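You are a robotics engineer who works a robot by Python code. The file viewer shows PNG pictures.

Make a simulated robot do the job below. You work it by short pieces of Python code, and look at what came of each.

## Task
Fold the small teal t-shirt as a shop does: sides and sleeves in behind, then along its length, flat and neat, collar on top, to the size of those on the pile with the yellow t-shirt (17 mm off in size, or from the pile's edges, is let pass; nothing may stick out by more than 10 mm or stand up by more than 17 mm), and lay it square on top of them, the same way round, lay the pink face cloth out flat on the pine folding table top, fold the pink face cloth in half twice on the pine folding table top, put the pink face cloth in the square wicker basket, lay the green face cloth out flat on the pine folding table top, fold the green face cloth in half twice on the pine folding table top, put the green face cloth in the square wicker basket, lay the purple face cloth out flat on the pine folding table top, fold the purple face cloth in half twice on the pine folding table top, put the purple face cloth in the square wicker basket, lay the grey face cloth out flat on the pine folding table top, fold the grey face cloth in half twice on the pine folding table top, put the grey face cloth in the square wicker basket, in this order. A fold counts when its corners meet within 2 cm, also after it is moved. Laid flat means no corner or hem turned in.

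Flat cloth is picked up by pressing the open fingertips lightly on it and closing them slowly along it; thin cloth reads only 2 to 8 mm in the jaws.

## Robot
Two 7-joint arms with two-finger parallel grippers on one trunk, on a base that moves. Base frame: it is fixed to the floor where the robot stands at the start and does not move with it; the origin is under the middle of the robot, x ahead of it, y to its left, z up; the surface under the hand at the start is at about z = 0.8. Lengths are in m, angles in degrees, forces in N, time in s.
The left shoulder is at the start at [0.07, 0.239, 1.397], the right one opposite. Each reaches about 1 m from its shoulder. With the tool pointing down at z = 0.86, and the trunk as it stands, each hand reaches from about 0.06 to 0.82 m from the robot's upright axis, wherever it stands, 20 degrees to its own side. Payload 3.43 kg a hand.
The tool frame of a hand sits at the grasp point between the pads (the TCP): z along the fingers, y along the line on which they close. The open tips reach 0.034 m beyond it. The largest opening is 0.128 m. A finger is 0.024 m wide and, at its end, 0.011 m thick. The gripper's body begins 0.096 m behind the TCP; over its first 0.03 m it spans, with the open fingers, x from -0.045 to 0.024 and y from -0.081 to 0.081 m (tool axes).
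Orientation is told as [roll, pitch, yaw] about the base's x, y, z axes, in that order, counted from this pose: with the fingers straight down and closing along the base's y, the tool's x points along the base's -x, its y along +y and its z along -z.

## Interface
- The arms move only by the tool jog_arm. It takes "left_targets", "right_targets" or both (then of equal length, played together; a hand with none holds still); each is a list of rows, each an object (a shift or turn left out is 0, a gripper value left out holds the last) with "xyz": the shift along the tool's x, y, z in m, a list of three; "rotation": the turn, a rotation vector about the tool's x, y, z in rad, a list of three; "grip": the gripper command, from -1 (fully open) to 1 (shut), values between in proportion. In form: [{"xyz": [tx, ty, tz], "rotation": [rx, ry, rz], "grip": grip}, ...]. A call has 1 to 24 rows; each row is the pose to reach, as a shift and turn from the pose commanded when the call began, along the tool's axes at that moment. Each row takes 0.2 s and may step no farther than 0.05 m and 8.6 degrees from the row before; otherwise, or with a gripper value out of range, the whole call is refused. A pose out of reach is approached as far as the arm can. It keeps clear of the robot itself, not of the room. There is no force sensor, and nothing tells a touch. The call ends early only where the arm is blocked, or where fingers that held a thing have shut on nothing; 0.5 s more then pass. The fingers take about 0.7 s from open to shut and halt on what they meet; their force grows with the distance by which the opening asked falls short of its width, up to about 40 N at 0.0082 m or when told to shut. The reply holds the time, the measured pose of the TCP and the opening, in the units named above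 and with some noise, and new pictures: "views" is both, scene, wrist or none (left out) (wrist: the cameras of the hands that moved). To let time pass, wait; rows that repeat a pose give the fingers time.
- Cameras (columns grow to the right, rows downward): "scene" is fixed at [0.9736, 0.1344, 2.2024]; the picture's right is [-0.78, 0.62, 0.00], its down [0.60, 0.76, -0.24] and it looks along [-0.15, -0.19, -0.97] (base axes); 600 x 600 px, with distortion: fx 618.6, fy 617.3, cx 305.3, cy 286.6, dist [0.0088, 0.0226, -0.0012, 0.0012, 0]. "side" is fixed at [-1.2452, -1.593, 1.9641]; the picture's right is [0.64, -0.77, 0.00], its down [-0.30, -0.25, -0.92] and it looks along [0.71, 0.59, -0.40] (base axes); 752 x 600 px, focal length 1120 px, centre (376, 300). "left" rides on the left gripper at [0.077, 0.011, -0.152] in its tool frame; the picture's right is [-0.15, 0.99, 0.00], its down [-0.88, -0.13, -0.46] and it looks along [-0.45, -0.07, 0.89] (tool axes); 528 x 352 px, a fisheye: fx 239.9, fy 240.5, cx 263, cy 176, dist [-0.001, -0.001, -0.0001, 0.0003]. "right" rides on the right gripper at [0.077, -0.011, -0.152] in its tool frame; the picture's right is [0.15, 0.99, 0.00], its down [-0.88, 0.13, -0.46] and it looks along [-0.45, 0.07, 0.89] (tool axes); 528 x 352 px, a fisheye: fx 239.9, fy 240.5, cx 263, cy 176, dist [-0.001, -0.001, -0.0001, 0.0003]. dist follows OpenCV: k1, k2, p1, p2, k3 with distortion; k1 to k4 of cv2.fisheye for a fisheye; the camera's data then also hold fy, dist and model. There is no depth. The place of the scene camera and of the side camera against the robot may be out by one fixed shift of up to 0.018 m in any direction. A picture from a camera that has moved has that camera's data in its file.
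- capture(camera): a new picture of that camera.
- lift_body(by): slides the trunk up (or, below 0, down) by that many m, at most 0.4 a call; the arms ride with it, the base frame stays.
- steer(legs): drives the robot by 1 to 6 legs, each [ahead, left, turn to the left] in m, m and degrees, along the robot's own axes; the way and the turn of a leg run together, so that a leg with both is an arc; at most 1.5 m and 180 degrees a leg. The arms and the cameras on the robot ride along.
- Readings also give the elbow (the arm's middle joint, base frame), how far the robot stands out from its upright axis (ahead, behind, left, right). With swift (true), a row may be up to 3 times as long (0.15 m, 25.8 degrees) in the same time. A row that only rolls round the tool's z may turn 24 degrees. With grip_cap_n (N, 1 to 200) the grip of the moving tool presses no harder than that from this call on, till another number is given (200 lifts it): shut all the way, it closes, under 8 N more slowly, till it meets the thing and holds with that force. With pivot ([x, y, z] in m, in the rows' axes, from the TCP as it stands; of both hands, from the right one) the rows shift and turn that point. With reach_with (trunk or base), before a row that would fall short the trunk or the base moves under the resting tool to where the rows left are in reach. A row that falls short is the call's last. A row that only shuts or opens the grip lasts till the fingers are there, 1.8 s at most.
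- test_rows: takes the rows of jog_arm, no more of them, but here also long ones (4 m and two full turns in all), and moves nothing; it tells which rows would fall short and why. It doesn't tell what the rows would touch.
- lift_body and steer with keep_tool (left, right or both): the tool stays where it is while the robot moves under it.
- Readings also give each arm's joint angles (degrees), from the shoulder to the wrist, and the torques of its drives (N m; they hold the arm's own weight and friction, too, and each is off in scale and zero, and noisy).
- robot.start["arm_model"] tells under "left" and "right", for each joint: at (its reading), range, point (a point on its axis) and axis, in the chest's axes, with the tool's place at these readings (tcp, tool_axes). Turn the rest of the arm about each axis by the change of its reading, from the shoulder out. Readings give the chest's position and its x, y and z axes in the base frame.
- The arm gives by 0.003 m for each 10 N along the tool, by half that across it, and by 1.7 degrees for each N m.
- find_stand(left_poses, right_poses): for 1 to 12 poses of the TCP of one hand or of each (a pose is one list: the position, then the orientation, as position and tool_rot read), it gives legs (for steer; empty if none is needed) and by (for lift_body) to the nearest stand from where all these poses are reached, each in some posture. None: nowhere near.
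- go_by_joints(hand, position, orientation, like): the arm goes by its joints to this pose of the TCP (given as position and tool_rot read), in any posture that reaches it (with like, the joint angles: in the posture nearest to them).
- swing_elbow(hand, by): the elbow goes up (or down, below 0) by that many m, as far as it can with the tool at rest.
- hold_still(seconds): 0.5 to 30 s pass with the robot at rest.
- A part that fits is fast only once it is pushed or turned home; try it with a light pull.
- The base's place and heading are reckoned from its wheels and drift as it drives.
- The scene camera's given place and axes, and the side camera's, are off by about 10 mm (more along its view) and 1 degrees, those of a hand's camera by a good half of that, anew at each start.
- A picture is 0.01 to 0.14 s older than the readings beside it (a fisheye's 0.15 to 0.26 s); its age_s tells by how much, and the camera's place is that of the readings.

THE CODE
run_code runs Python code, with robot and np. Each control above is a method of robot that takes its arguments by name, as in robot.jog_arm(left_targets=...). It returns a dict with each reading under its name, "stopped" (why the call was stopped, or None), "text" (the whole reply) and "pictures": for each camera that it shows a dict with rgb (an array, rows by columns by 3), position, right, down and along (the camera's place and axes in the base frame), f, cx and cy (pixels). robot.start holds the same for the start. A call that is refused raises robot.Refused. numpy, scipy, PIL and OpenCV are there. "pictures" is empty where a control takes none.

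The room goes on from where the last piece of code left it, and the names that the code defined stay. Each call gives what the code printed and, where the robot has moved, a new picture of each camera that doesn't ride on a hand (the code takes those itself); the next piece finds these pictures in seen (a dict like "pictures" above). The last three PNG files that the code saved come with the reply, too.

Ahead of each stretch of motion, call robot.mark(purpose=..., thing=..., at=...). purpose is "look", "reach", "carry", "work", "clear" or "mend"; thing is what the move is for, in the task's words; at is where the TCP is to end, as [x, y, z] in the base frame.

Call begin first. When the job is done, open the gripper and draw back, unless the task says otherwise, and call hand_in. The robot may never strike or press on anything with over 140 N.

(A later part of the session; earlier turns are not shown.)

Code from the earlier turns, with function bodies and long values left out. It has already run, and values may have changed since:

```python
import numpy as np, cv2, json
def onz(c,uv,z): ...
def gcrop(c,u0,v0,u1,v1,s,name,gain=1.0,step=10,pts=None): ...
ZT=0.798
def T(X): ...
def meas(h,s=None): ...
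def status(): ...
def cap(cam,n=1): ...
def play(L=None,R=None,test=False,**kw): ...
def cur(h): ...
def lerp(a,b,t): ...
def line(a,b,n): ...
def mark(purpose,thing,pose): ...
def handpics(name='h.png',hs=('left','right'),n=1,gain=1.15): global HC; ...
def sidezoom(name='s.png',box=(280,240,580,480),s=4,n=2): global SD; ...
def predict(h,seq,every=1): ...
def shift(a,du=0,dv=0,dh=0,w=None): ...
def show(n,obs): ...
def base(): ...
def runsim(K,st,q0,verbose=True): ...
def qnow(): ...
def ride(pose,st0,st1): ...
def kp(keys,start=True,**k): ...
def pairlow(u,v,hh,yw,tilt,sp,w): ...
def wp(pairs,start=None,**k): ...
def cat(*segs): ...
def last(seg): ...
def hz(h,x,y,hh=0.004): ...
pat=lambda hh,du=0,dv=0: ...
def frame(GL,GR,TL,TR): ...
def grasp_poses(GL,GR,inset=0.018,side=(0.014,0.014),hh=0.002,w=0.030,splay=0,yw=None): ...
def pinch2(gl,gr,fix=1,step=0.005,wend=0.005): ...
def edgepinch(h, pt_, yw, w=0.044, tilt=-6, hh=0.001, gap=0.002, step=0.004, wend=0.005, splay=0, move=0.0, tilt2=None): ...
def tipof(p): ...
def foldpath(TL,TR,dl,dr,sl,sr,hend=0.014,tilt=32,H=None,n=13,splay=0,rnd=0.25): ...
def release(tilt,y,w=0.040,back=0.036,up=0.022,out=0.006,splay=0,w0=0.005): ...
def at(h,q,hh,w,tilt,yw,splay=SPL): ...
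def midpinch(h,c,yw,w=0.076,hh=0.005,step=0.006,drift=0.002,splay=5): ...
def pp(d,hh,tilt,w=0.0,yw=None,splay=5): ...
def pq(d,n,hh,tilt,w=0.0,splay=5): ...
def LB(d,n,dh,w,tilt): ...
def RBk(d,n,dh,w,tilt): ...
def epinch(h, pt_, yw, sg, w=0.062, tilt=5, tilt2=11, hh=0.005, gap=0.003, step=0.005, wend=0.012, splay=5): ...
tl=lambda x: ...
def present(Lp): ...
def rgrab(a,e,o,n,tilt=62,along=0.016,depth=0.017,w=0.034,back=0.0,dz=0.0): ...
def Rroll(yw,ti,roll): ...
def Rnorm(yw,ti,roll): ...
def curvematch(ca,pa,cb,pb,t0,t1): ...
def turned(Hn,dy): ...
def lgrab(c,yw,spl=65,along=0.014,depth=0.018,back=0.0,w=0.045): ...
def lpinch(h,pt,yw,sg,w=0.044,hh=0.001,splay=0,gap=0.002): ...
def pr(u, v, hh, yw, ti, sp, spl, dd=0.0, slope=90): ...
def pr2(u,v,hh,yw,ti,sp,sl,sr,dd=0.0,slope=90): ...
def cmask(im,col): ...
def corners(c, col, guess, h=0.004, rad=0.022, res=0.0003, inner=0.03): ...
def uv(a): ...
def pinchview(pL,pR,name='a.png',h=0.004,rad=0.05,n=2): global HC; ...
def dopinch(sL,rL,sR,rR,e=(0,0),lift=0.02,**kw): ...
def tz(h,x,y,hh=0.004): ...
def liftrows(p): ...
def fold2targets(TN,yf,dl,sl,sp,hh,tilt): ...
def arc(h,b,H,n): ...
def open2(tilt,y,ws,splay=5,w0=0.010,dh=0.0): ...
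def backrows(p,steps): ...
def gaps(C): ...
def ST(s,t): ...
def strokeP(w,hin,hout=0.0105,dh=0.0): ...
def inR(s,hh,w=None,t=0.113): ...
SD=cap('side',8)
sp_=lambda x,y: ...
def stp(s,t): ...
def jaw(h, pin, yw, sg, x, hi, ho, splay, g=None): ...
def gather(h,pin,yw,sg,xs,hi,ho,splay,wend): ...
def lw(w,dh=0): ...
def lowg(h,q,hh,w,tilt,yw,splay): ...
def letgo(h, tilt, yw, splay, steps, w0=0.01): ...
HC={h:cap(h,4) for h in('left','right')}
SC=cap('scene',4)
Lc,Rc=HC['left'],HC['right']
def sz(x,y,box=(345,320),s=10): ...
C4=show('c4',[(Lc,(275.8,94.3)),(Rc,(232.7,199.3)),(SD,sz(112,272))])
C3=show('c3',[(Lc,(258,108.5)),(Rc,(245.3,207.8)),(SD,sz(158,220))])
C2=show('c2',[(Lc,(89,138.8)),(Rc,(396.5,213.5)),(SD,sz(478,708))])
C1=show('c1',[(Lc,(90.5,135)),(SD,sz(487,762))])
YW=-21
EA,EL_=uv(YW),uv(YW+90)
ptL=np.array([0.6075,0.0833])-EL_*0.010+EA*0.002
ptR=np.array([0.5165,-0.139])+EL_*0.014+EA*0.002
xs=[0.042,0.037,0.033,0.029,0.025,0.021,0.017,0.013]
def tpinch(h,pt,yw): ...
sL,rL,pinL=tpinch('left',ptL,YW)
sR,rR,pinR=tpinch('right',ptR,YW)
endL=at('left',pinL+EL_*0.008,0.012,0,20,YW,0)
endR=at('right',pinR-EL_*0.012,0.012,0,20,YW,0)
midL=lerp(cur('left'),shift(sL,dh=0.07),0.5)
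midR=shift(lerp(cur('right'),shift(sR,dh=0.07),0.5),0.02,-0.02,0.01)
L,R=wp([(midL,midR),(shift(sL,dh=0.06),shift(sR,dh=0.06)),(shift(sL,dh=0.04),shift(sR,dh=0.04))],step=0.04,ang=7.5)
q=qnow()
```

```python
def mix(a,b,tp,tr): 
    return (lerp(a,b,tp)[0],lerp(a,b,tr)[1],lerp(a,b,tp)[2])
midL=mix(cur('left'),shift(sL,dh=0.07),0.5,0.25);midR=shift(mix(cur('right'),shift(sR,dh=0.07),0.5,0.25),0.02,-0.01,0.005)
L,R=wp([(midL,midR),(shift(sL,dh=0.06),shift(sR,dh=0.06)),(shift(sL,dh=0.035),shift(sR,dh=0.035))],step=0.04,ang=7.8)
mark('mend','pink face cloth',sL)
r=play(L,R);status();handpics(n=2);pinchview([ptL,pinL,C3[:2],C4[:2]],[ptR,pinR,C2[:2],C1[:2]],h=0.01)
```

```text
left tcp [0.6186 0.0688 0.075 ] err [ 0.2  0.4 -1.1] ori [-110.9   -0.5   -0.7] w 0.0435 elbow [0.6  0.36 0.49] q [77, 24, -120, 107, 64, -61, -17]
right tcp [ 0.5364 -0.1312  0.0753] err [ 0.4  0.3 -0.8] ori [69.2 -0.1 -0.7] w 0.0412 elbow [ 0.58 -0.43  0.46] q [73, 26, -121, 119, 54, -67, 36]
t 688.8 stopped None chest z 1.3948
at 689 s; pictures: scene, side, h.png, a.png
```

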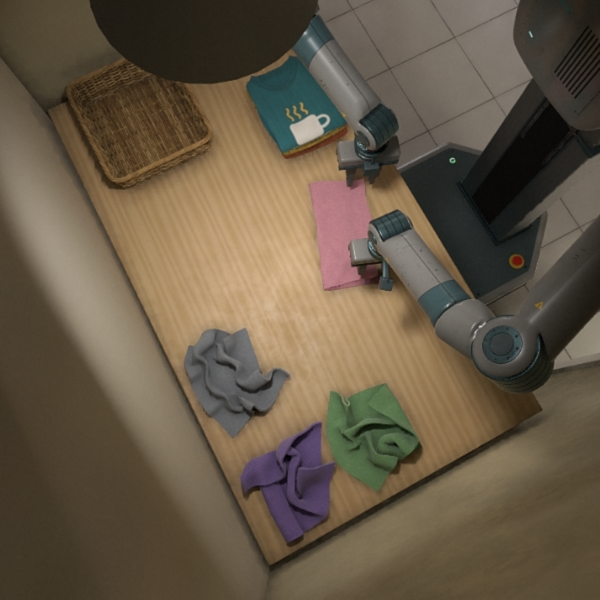

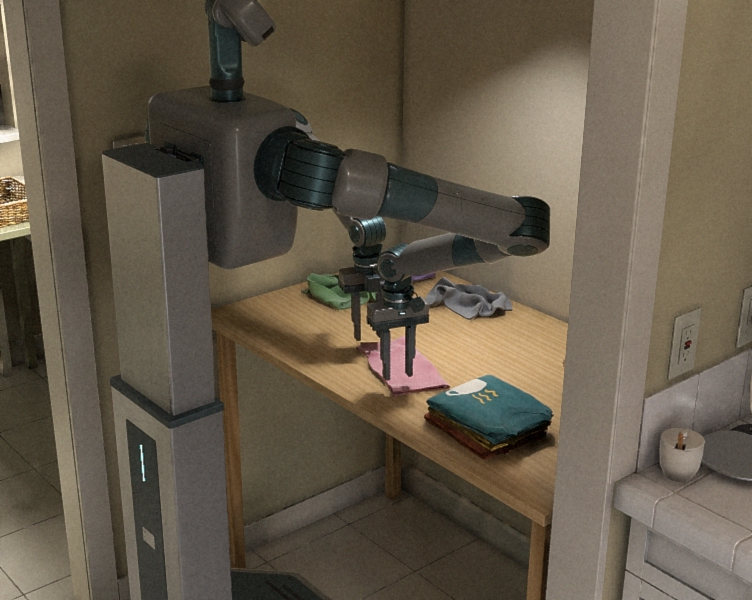

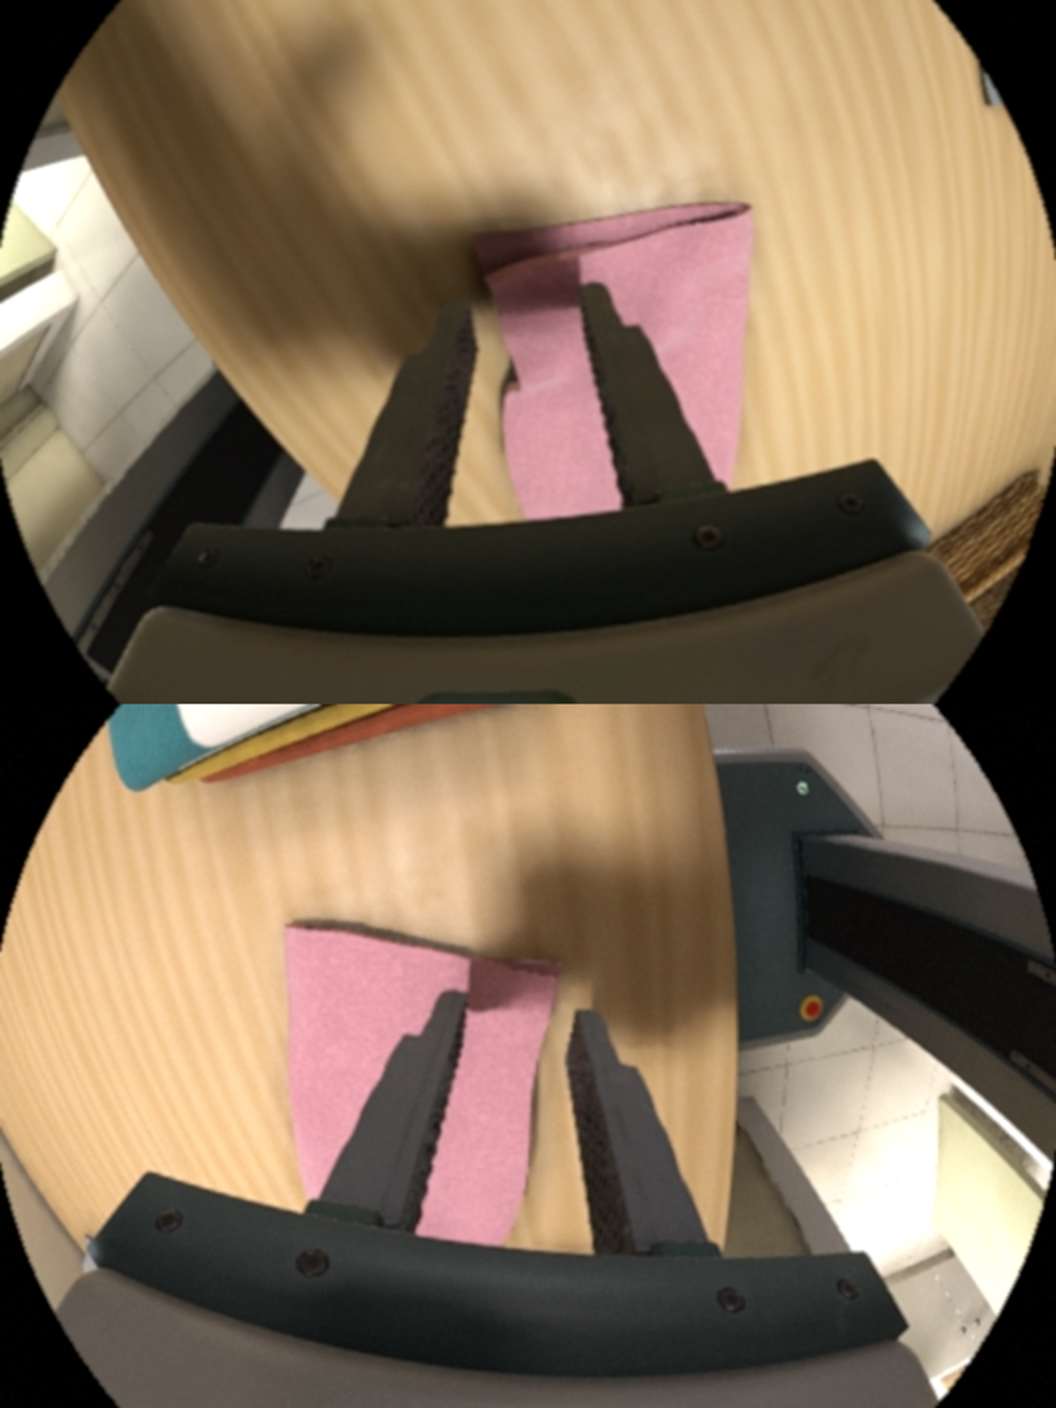

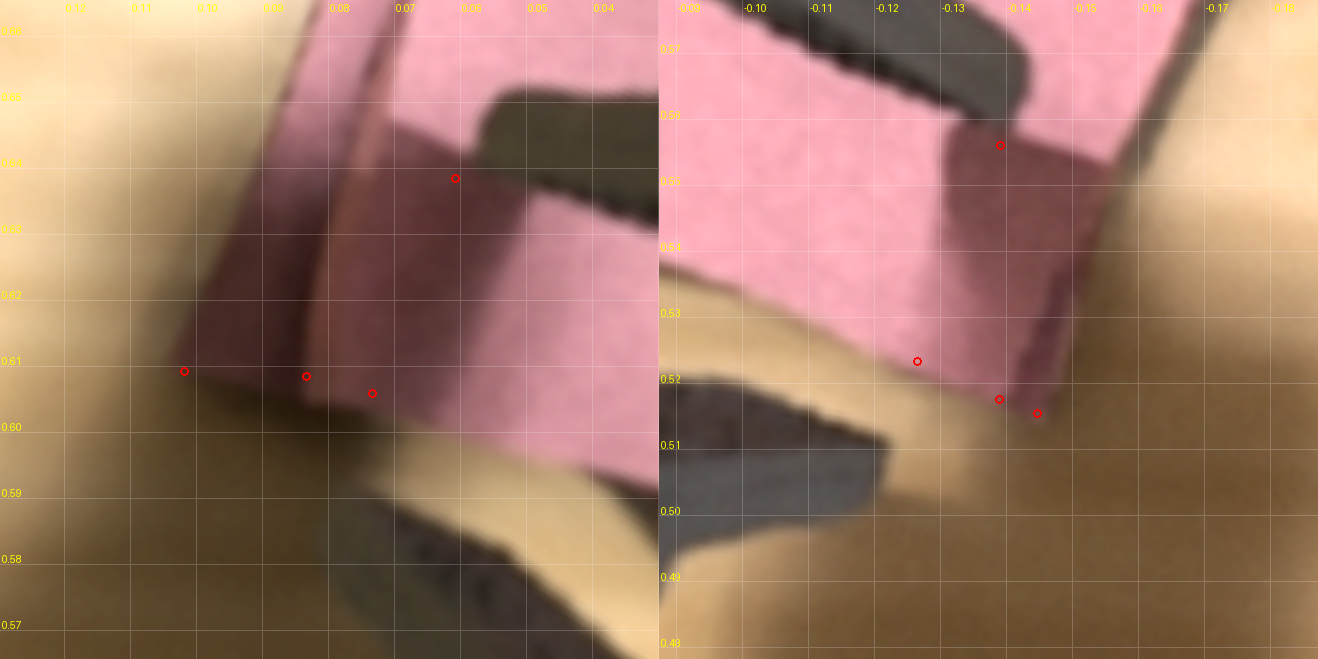

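```python
mark('mend','pink face cloth',rL[-1])
r=dopinch(sL,rL,sR,rR,e=EA*0.004,lift=0.02,grip_cap_n=10)
status();handpics(n=2);sidezoom(box=(345,320,465,410),s=10,n=3)
```

```text
w 0.0038 0.0148 None
left tcp [0.6394 0.0604 0.0617] err [ 0.   0.  -0.5] ori [-111.1   -0.6   -1. ] w 0.0038 elbow [0.6  0.35 0.48] q [76, 22, -120, 102, 65, -59, -20]
right tcp [ 0.5567 -0.1395  0.0619] err [-0.2  0.  -0.3] ori [69.3 -0.3 -1. ] w 0.0148 elbow [ 0.58 -0.43  0.46] q [73, 27, -122, 116, 55, -64, 33]
t 692.9 stopped None chest z 1.3945
at 693 s; pictures: scene, side, h.png, s.png
```

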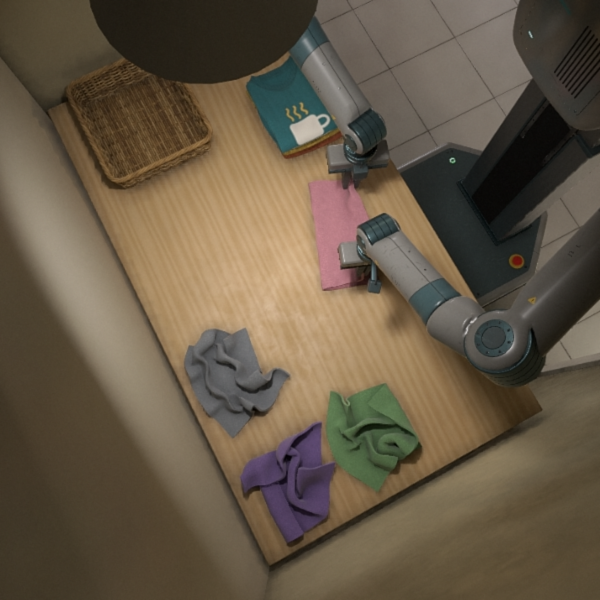

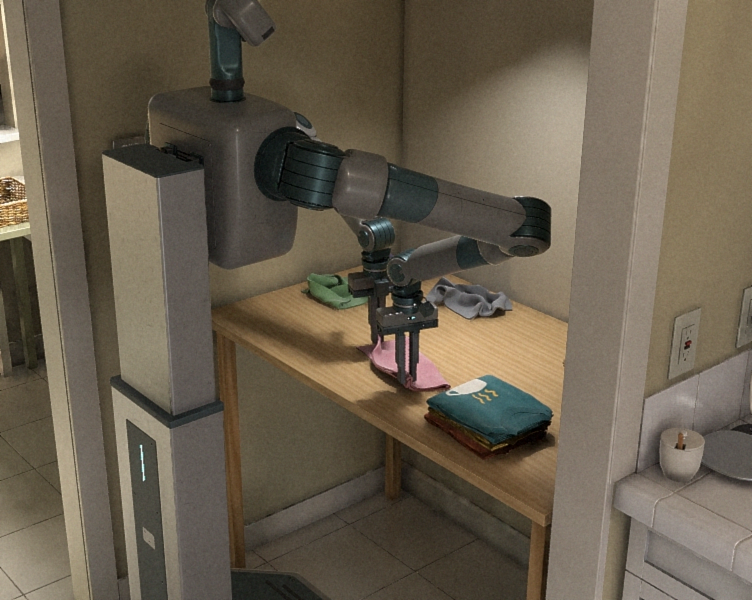

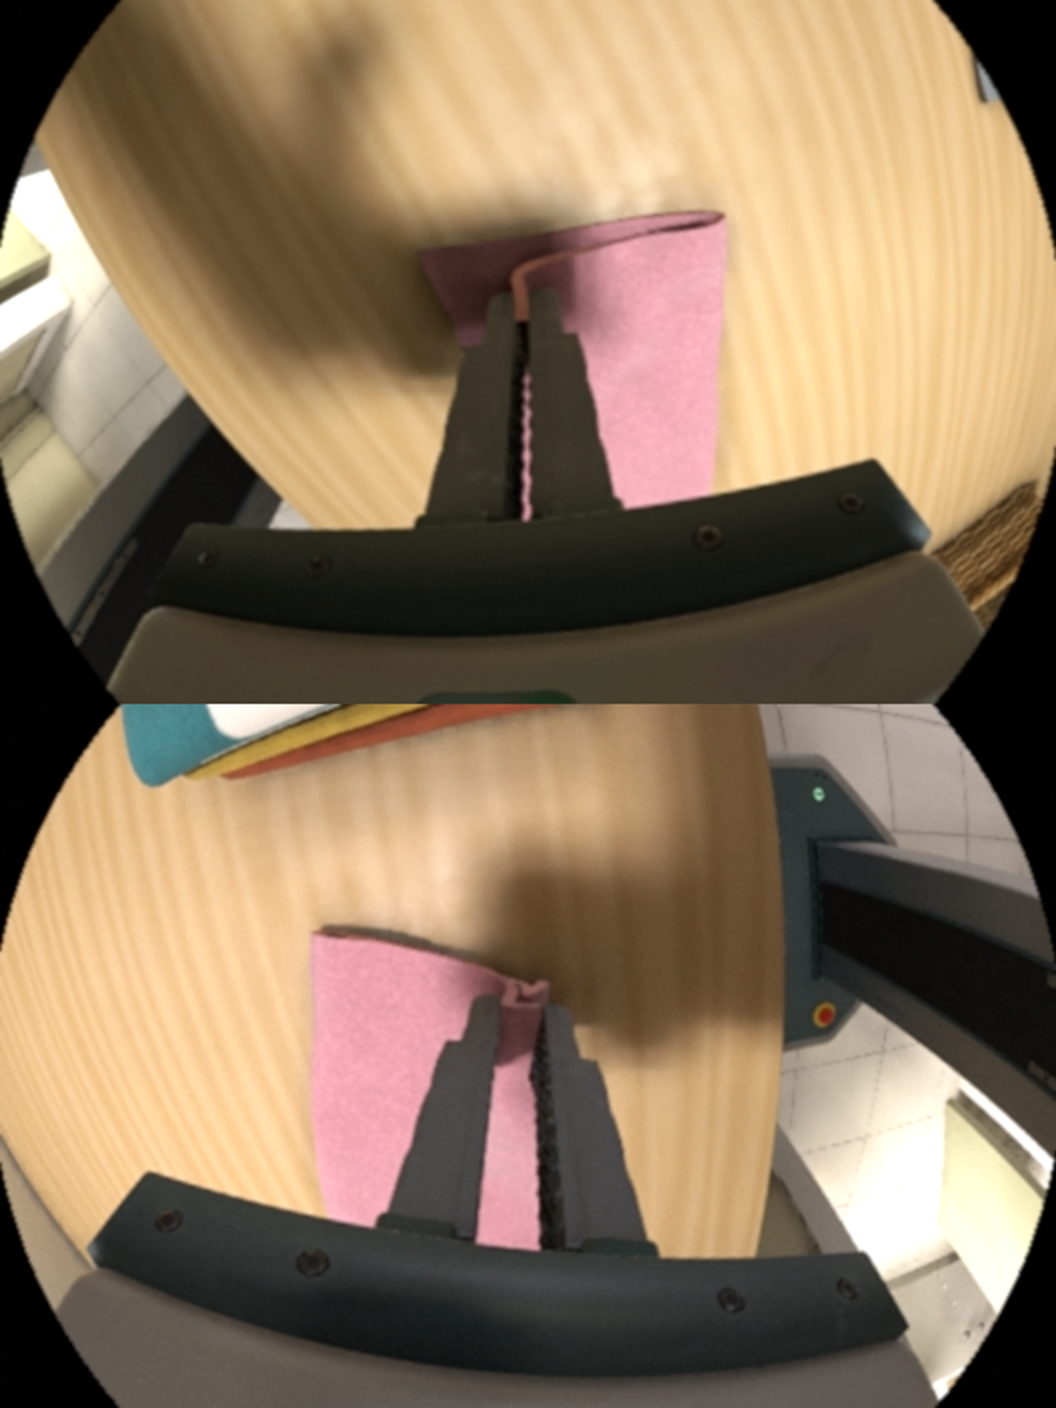

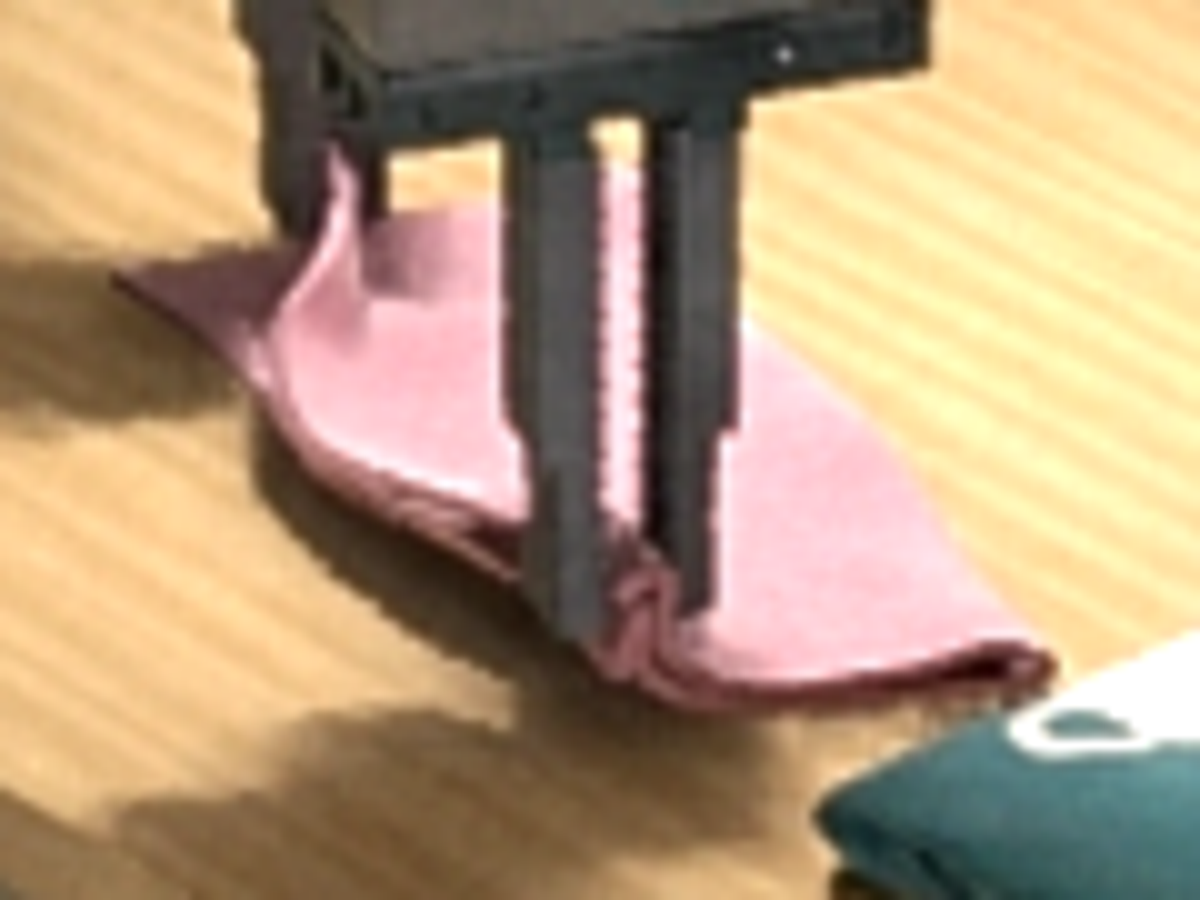

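```python
tL=tipof(cur('left'));print(tL,tipof(cur('right')))
l1=at('left',tL[:2]+EL_*0.020+EA*0.003,0.045,0,4,YW,0)
l2=at('left',tL[:2]+EL_*0.026+EA*0.003,0.048,0,4,YW,0)
def rj(x,hi,g=None,back=0): return jaw('right',pinR+EA*(0.004-back),YW,-1,x,hi,hi,0,g)
Rr=[rj(0.015,0.022,0.0),rj(0.015,0.016,0.0),rj(0.015,0.013,0.0),rj(0.024,0.013),rj(0.034,0.014),rj(0.044,0.016),rj(0.046,0.026),rj(0.046,0.04),rj(0.046,0.048)]
Ll=line(cur('left'),l1,3)+[l1]+line(l1,l2,3)+[l2,l2]
mark('mend','pink face cloth',l2)
r=play(Ll,Rr);status();handpics(n=2);sidezoom(box=(345,320,465,410),s=10,n=3)
pinchview([C4[:2],C4[:2]+EA*0.02],[C1[:2],C1[:2]+EA*0.02],h=0.005)
```

```text
[0.63985944 0.06016692 0.02816154] [ 0.55746027 -0.13972715  0.02816154]
left tcp [0.6498 0.0847 0.0809] err [ 0.1  0.5 -1. ] ori [-111.1   -1.7   -3.8] w 0.0038 elbow [0.59 0.38 0.5 ] q [78, 26, -120, 105, 62, -59, -20]
right tcp [ 0.5383 -0.1315  0.0822] err [0.  0.9 0.2] ori [69.  -0.1 -0.1] w 0.047 elbow [ 0.58 -0.43  0.47] q [74, 26, -121, 119, 56, -67, 36]
t 695.3 stopped None chest z 1.3959
at 695 s; pictures: scene, side, h.png, s.png, a.png
```

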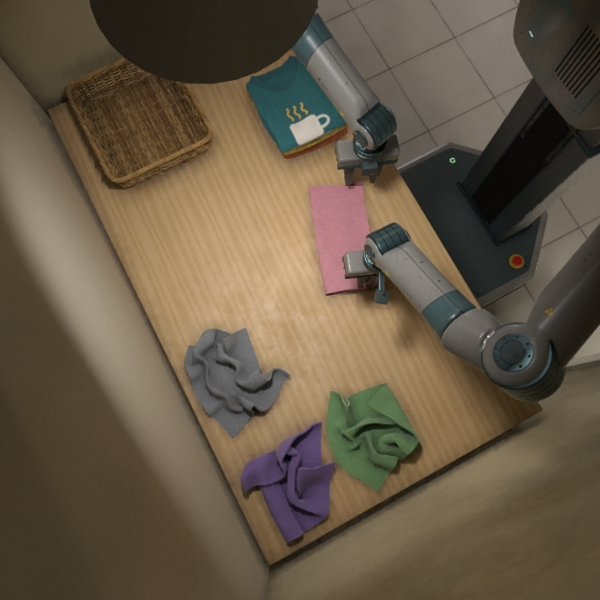

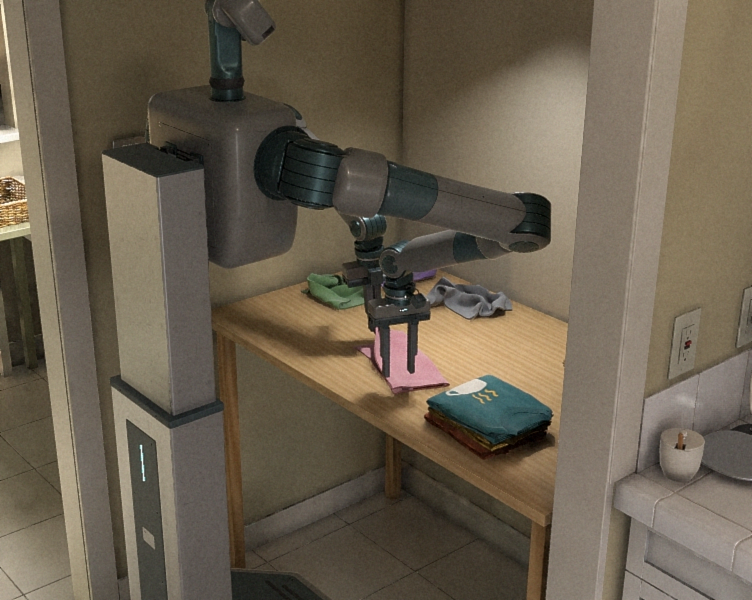

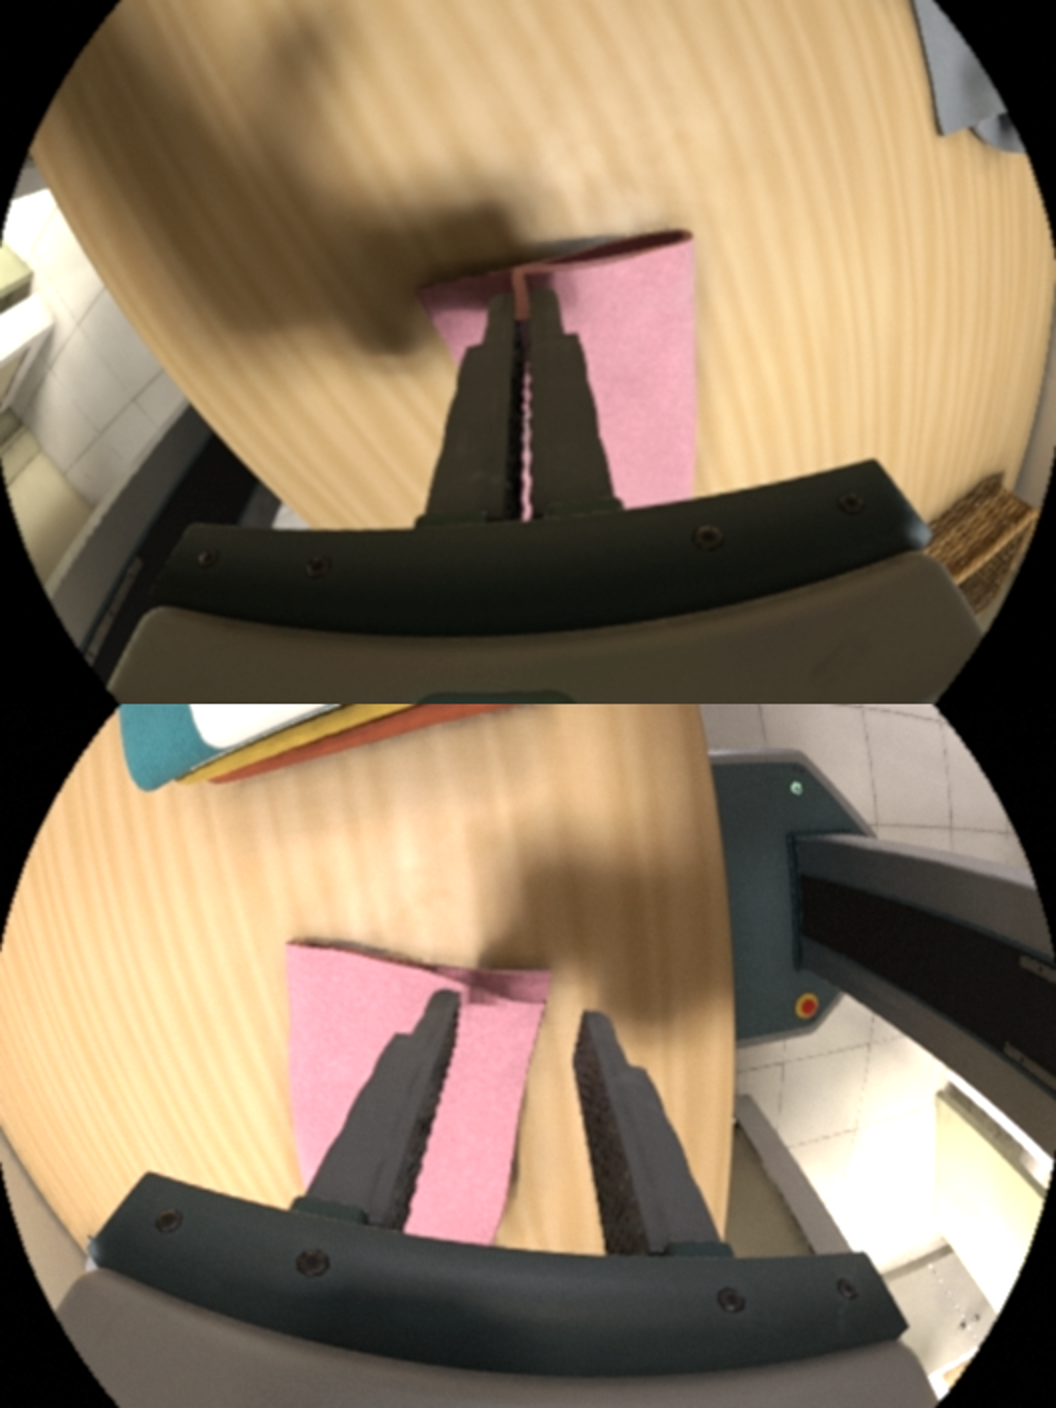

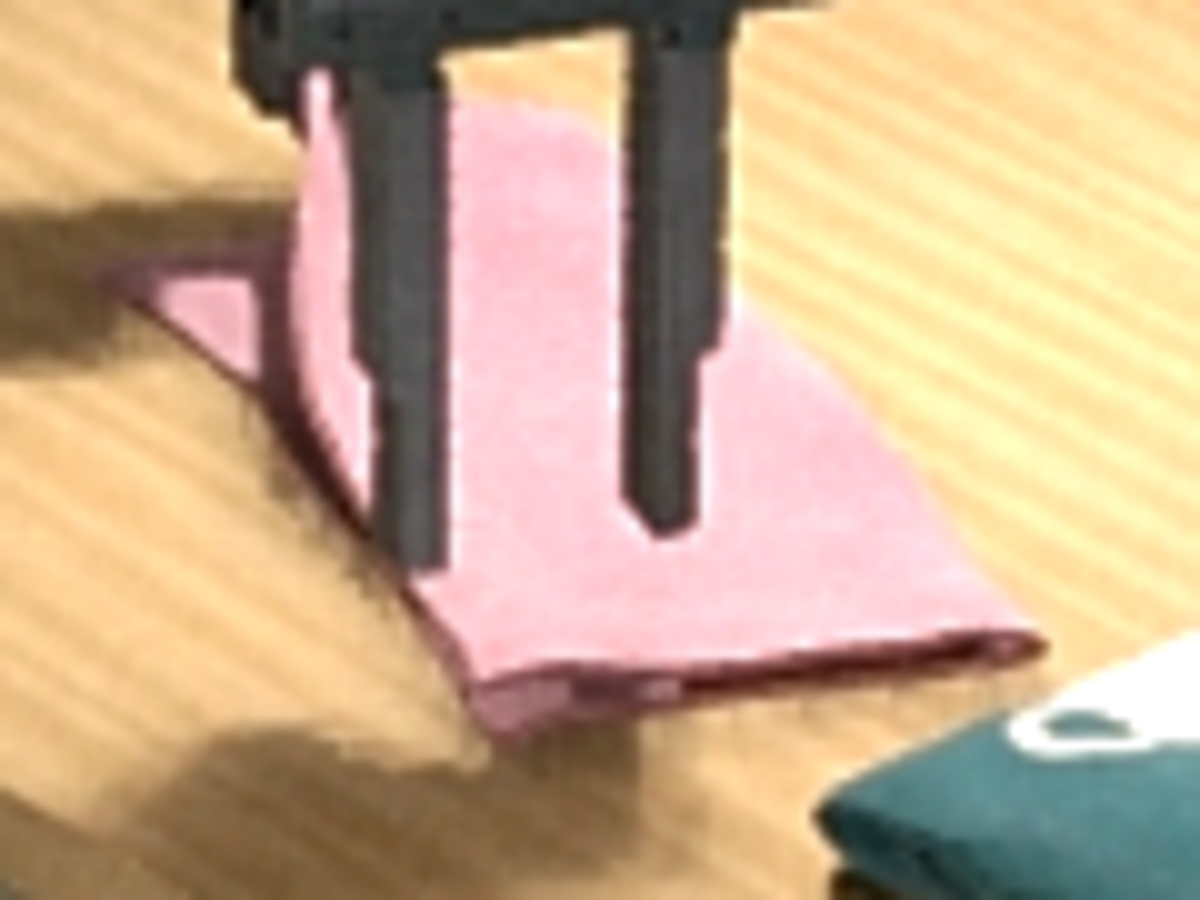

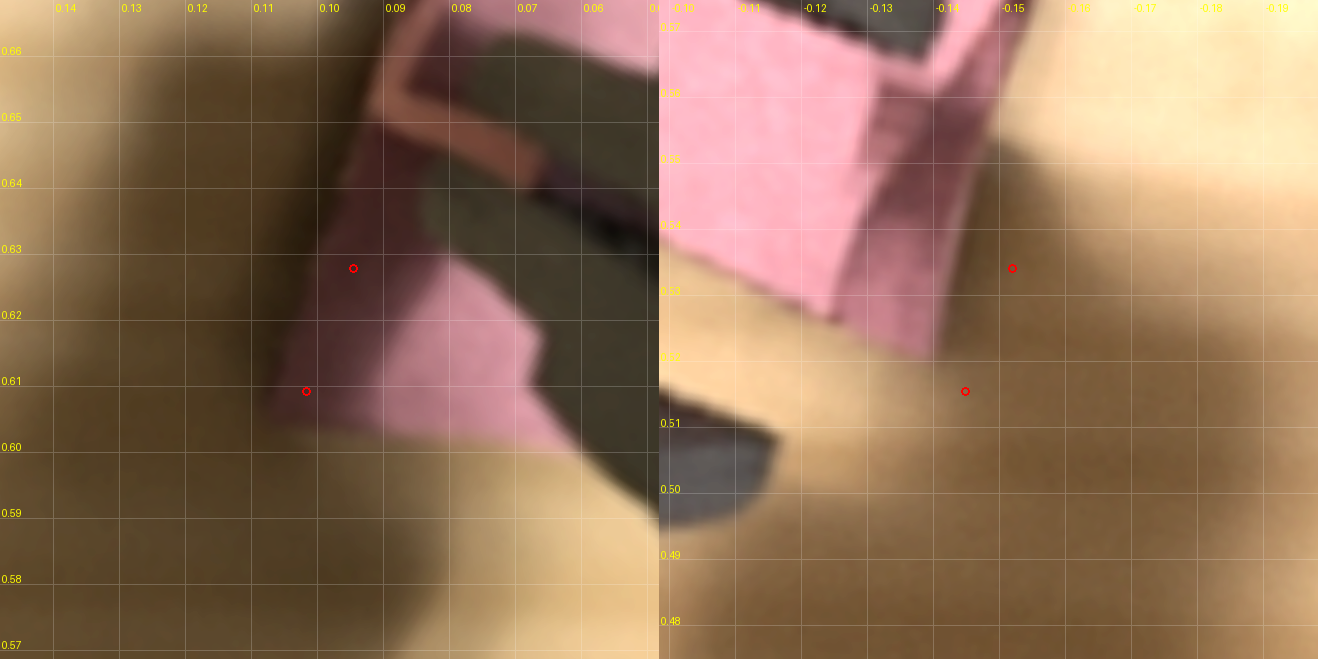

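```python
HC={h:cap(h,4) for h in('left','right')};Lc,Rc=HC['left'],HC['right']
gcrop(Lc,200,105,355,200,8,'l.png',1.7,10);gcrop(Rc,135,105,290,200,8,'r.png',1.3,10)
SC=cap('scene',4);gcrop(SC,300,175,400,305,9,'a.png',1.6,10)
```

```text
at 695 s; pictures: l.png, r.png, a.png
```

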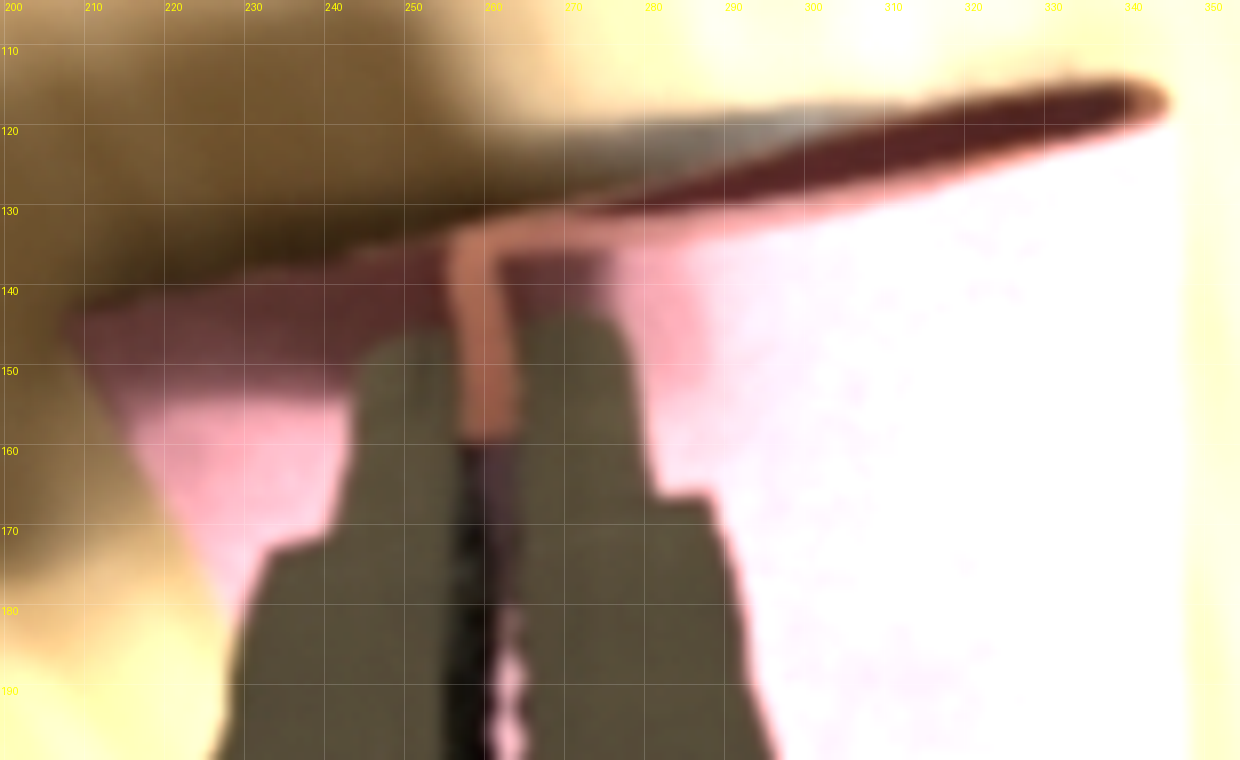

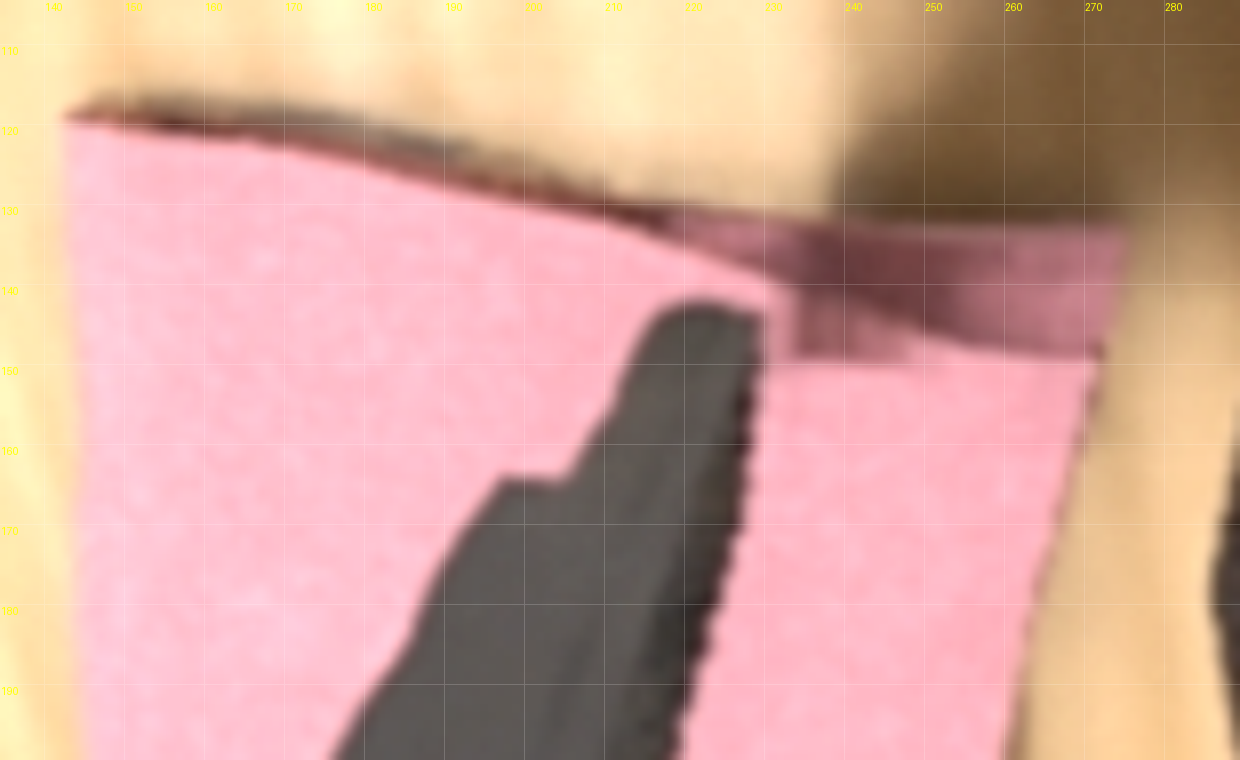

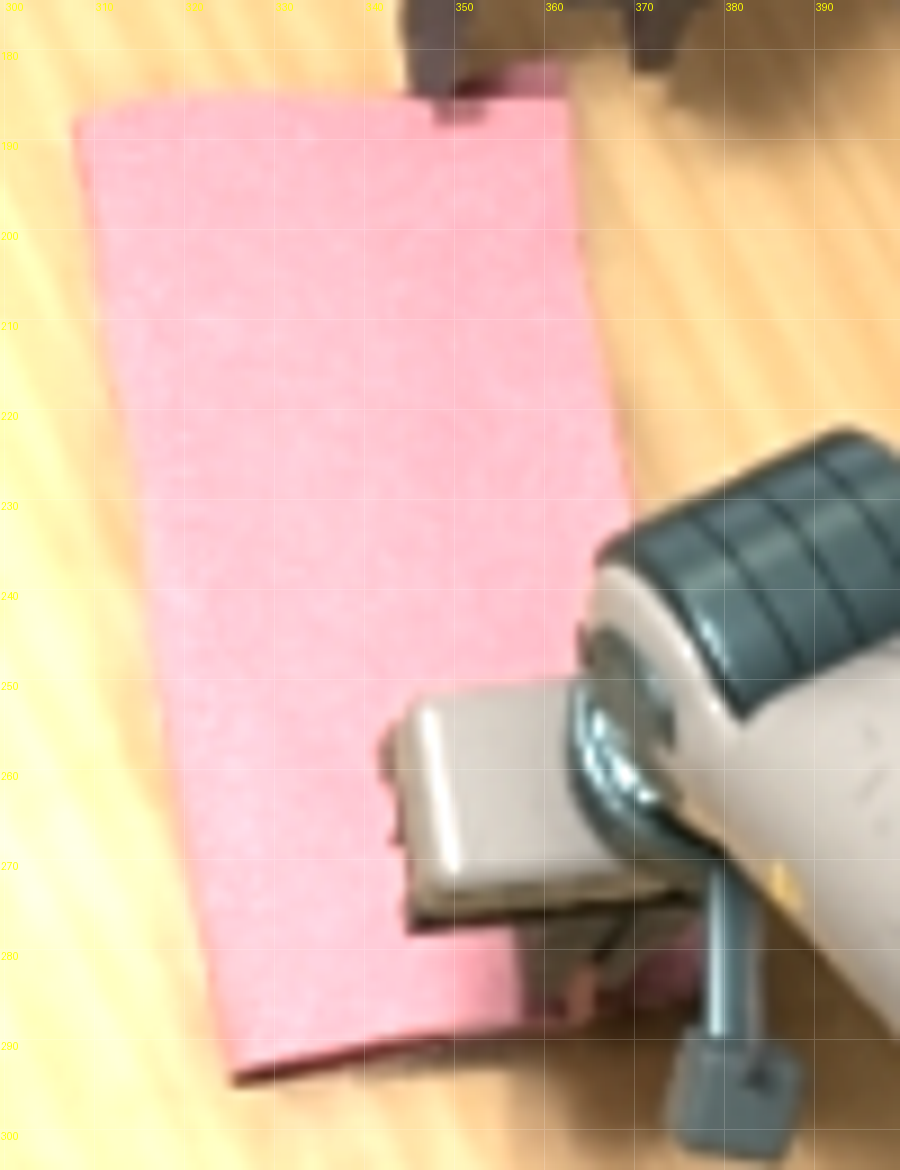

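```python
C1=show('c1',[(Rc,(276,133)),(SC,(362,181)),(SD,sz(490,742))])
C2=show('c2',[(Rc,(272.3,149)),(SC,(362.5,185.5)),(SD,sz(470,686))])
C4=T(onz(Lc,(207,144),ZT+0.003)[0]);print('c4',C4.round(4),T(onz(SD,sz(103,275),ZT+0.003)[0]).round(4))
tc=show('tail corner',[(Lc,(260.5,159.5)),(SC,(364.3,282.5))])
tb=show('tail bend',[(Lc,(258,134)),(SC,(364,287.8))])
fl=show('far left',[(Lc,(345,117)),(SC,(325.3,294.5))]);fr=show('far right',[(Rc,(142.5,119)),(SC,(307.6,187.5))])
print('tip',tipof(meas('left')+(0,)))
def st2(p,o): d=p[:2]-o[:2];return np.round([d@EL_,d@EA],4)
print('c2-c1',st2(C2,C1),'c4-c1',st2(C4,C1),'tc-c4',st2(tc,C4),'tb-c4',st2(tb,C4),'tip-c4',st2(tipof(cur('left')),C4),'fl-c4',st2(fl,C4),'fr-c1',st2(fr,C1))
print('T length',np.linalg.norm(tc-C2),np.linalg.norm(tb-C2))
```

```text
c1 [ 0.5202 -0.1397  0.0038] [0.0009 0.0014 0.0005]
c2 [ 0.5264 -0.1267  0.0104] [0.0006 0.0018 0.0012]
c4 [0.6048 0.1083 0.003 ] [0.606  0.1039 0.003 ]
tail corner [0.6541 0.0941 0.0727] [0.0009 0.0009]
tail bend [0.656  0.1004 0.0396] [0.0015 0.0015]
far left [0.736  0.0672 0.0132] [0.0003 0.0003]
far right [ 0.6459 -0.1862  0.0053] [0.0008 0.0008]
tip [0.65205097 0.08369927 0.04698722]
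c2-c1 [0.0144 0.0011] c4-c1 [ 0.2618 -0.01  ] tc-c4 [0.0044 0.0511] tb-c4 [0.011  0.0507] tip-c4 [-0.0063  0.053 ] fl-c4 [0.0087 0.1373] fr-c1 [0.0016 0.134 ]
T length 0.26255211140174667 0.2630952791068813
at 695 s; pictures: none, as the robot has not moved
```

```python
tL=tipof(cur('left'))
l3=at('left',tL[:2]-EL_*0.008-EA*0.004,0.050,0,10,YW,0)
mark('work','pink face cloth',l3)
r=play(line(cur('left'),l3,2),None)
HC={h:cap(h,3) for h in('left','right')};Lc,Rc=HC['left'],HC['right']
gcrop(Lc,200,105,355,200,8,'l.png',1.7,10);gcrop(Rc,135,105,290,200,8,'r.png',1.3,10);sidezoom(box=(345,320,465,410),s=10,n=3)
```

```text
at 696 s; pictures: scene, side, l.png, r.png, s.png
```

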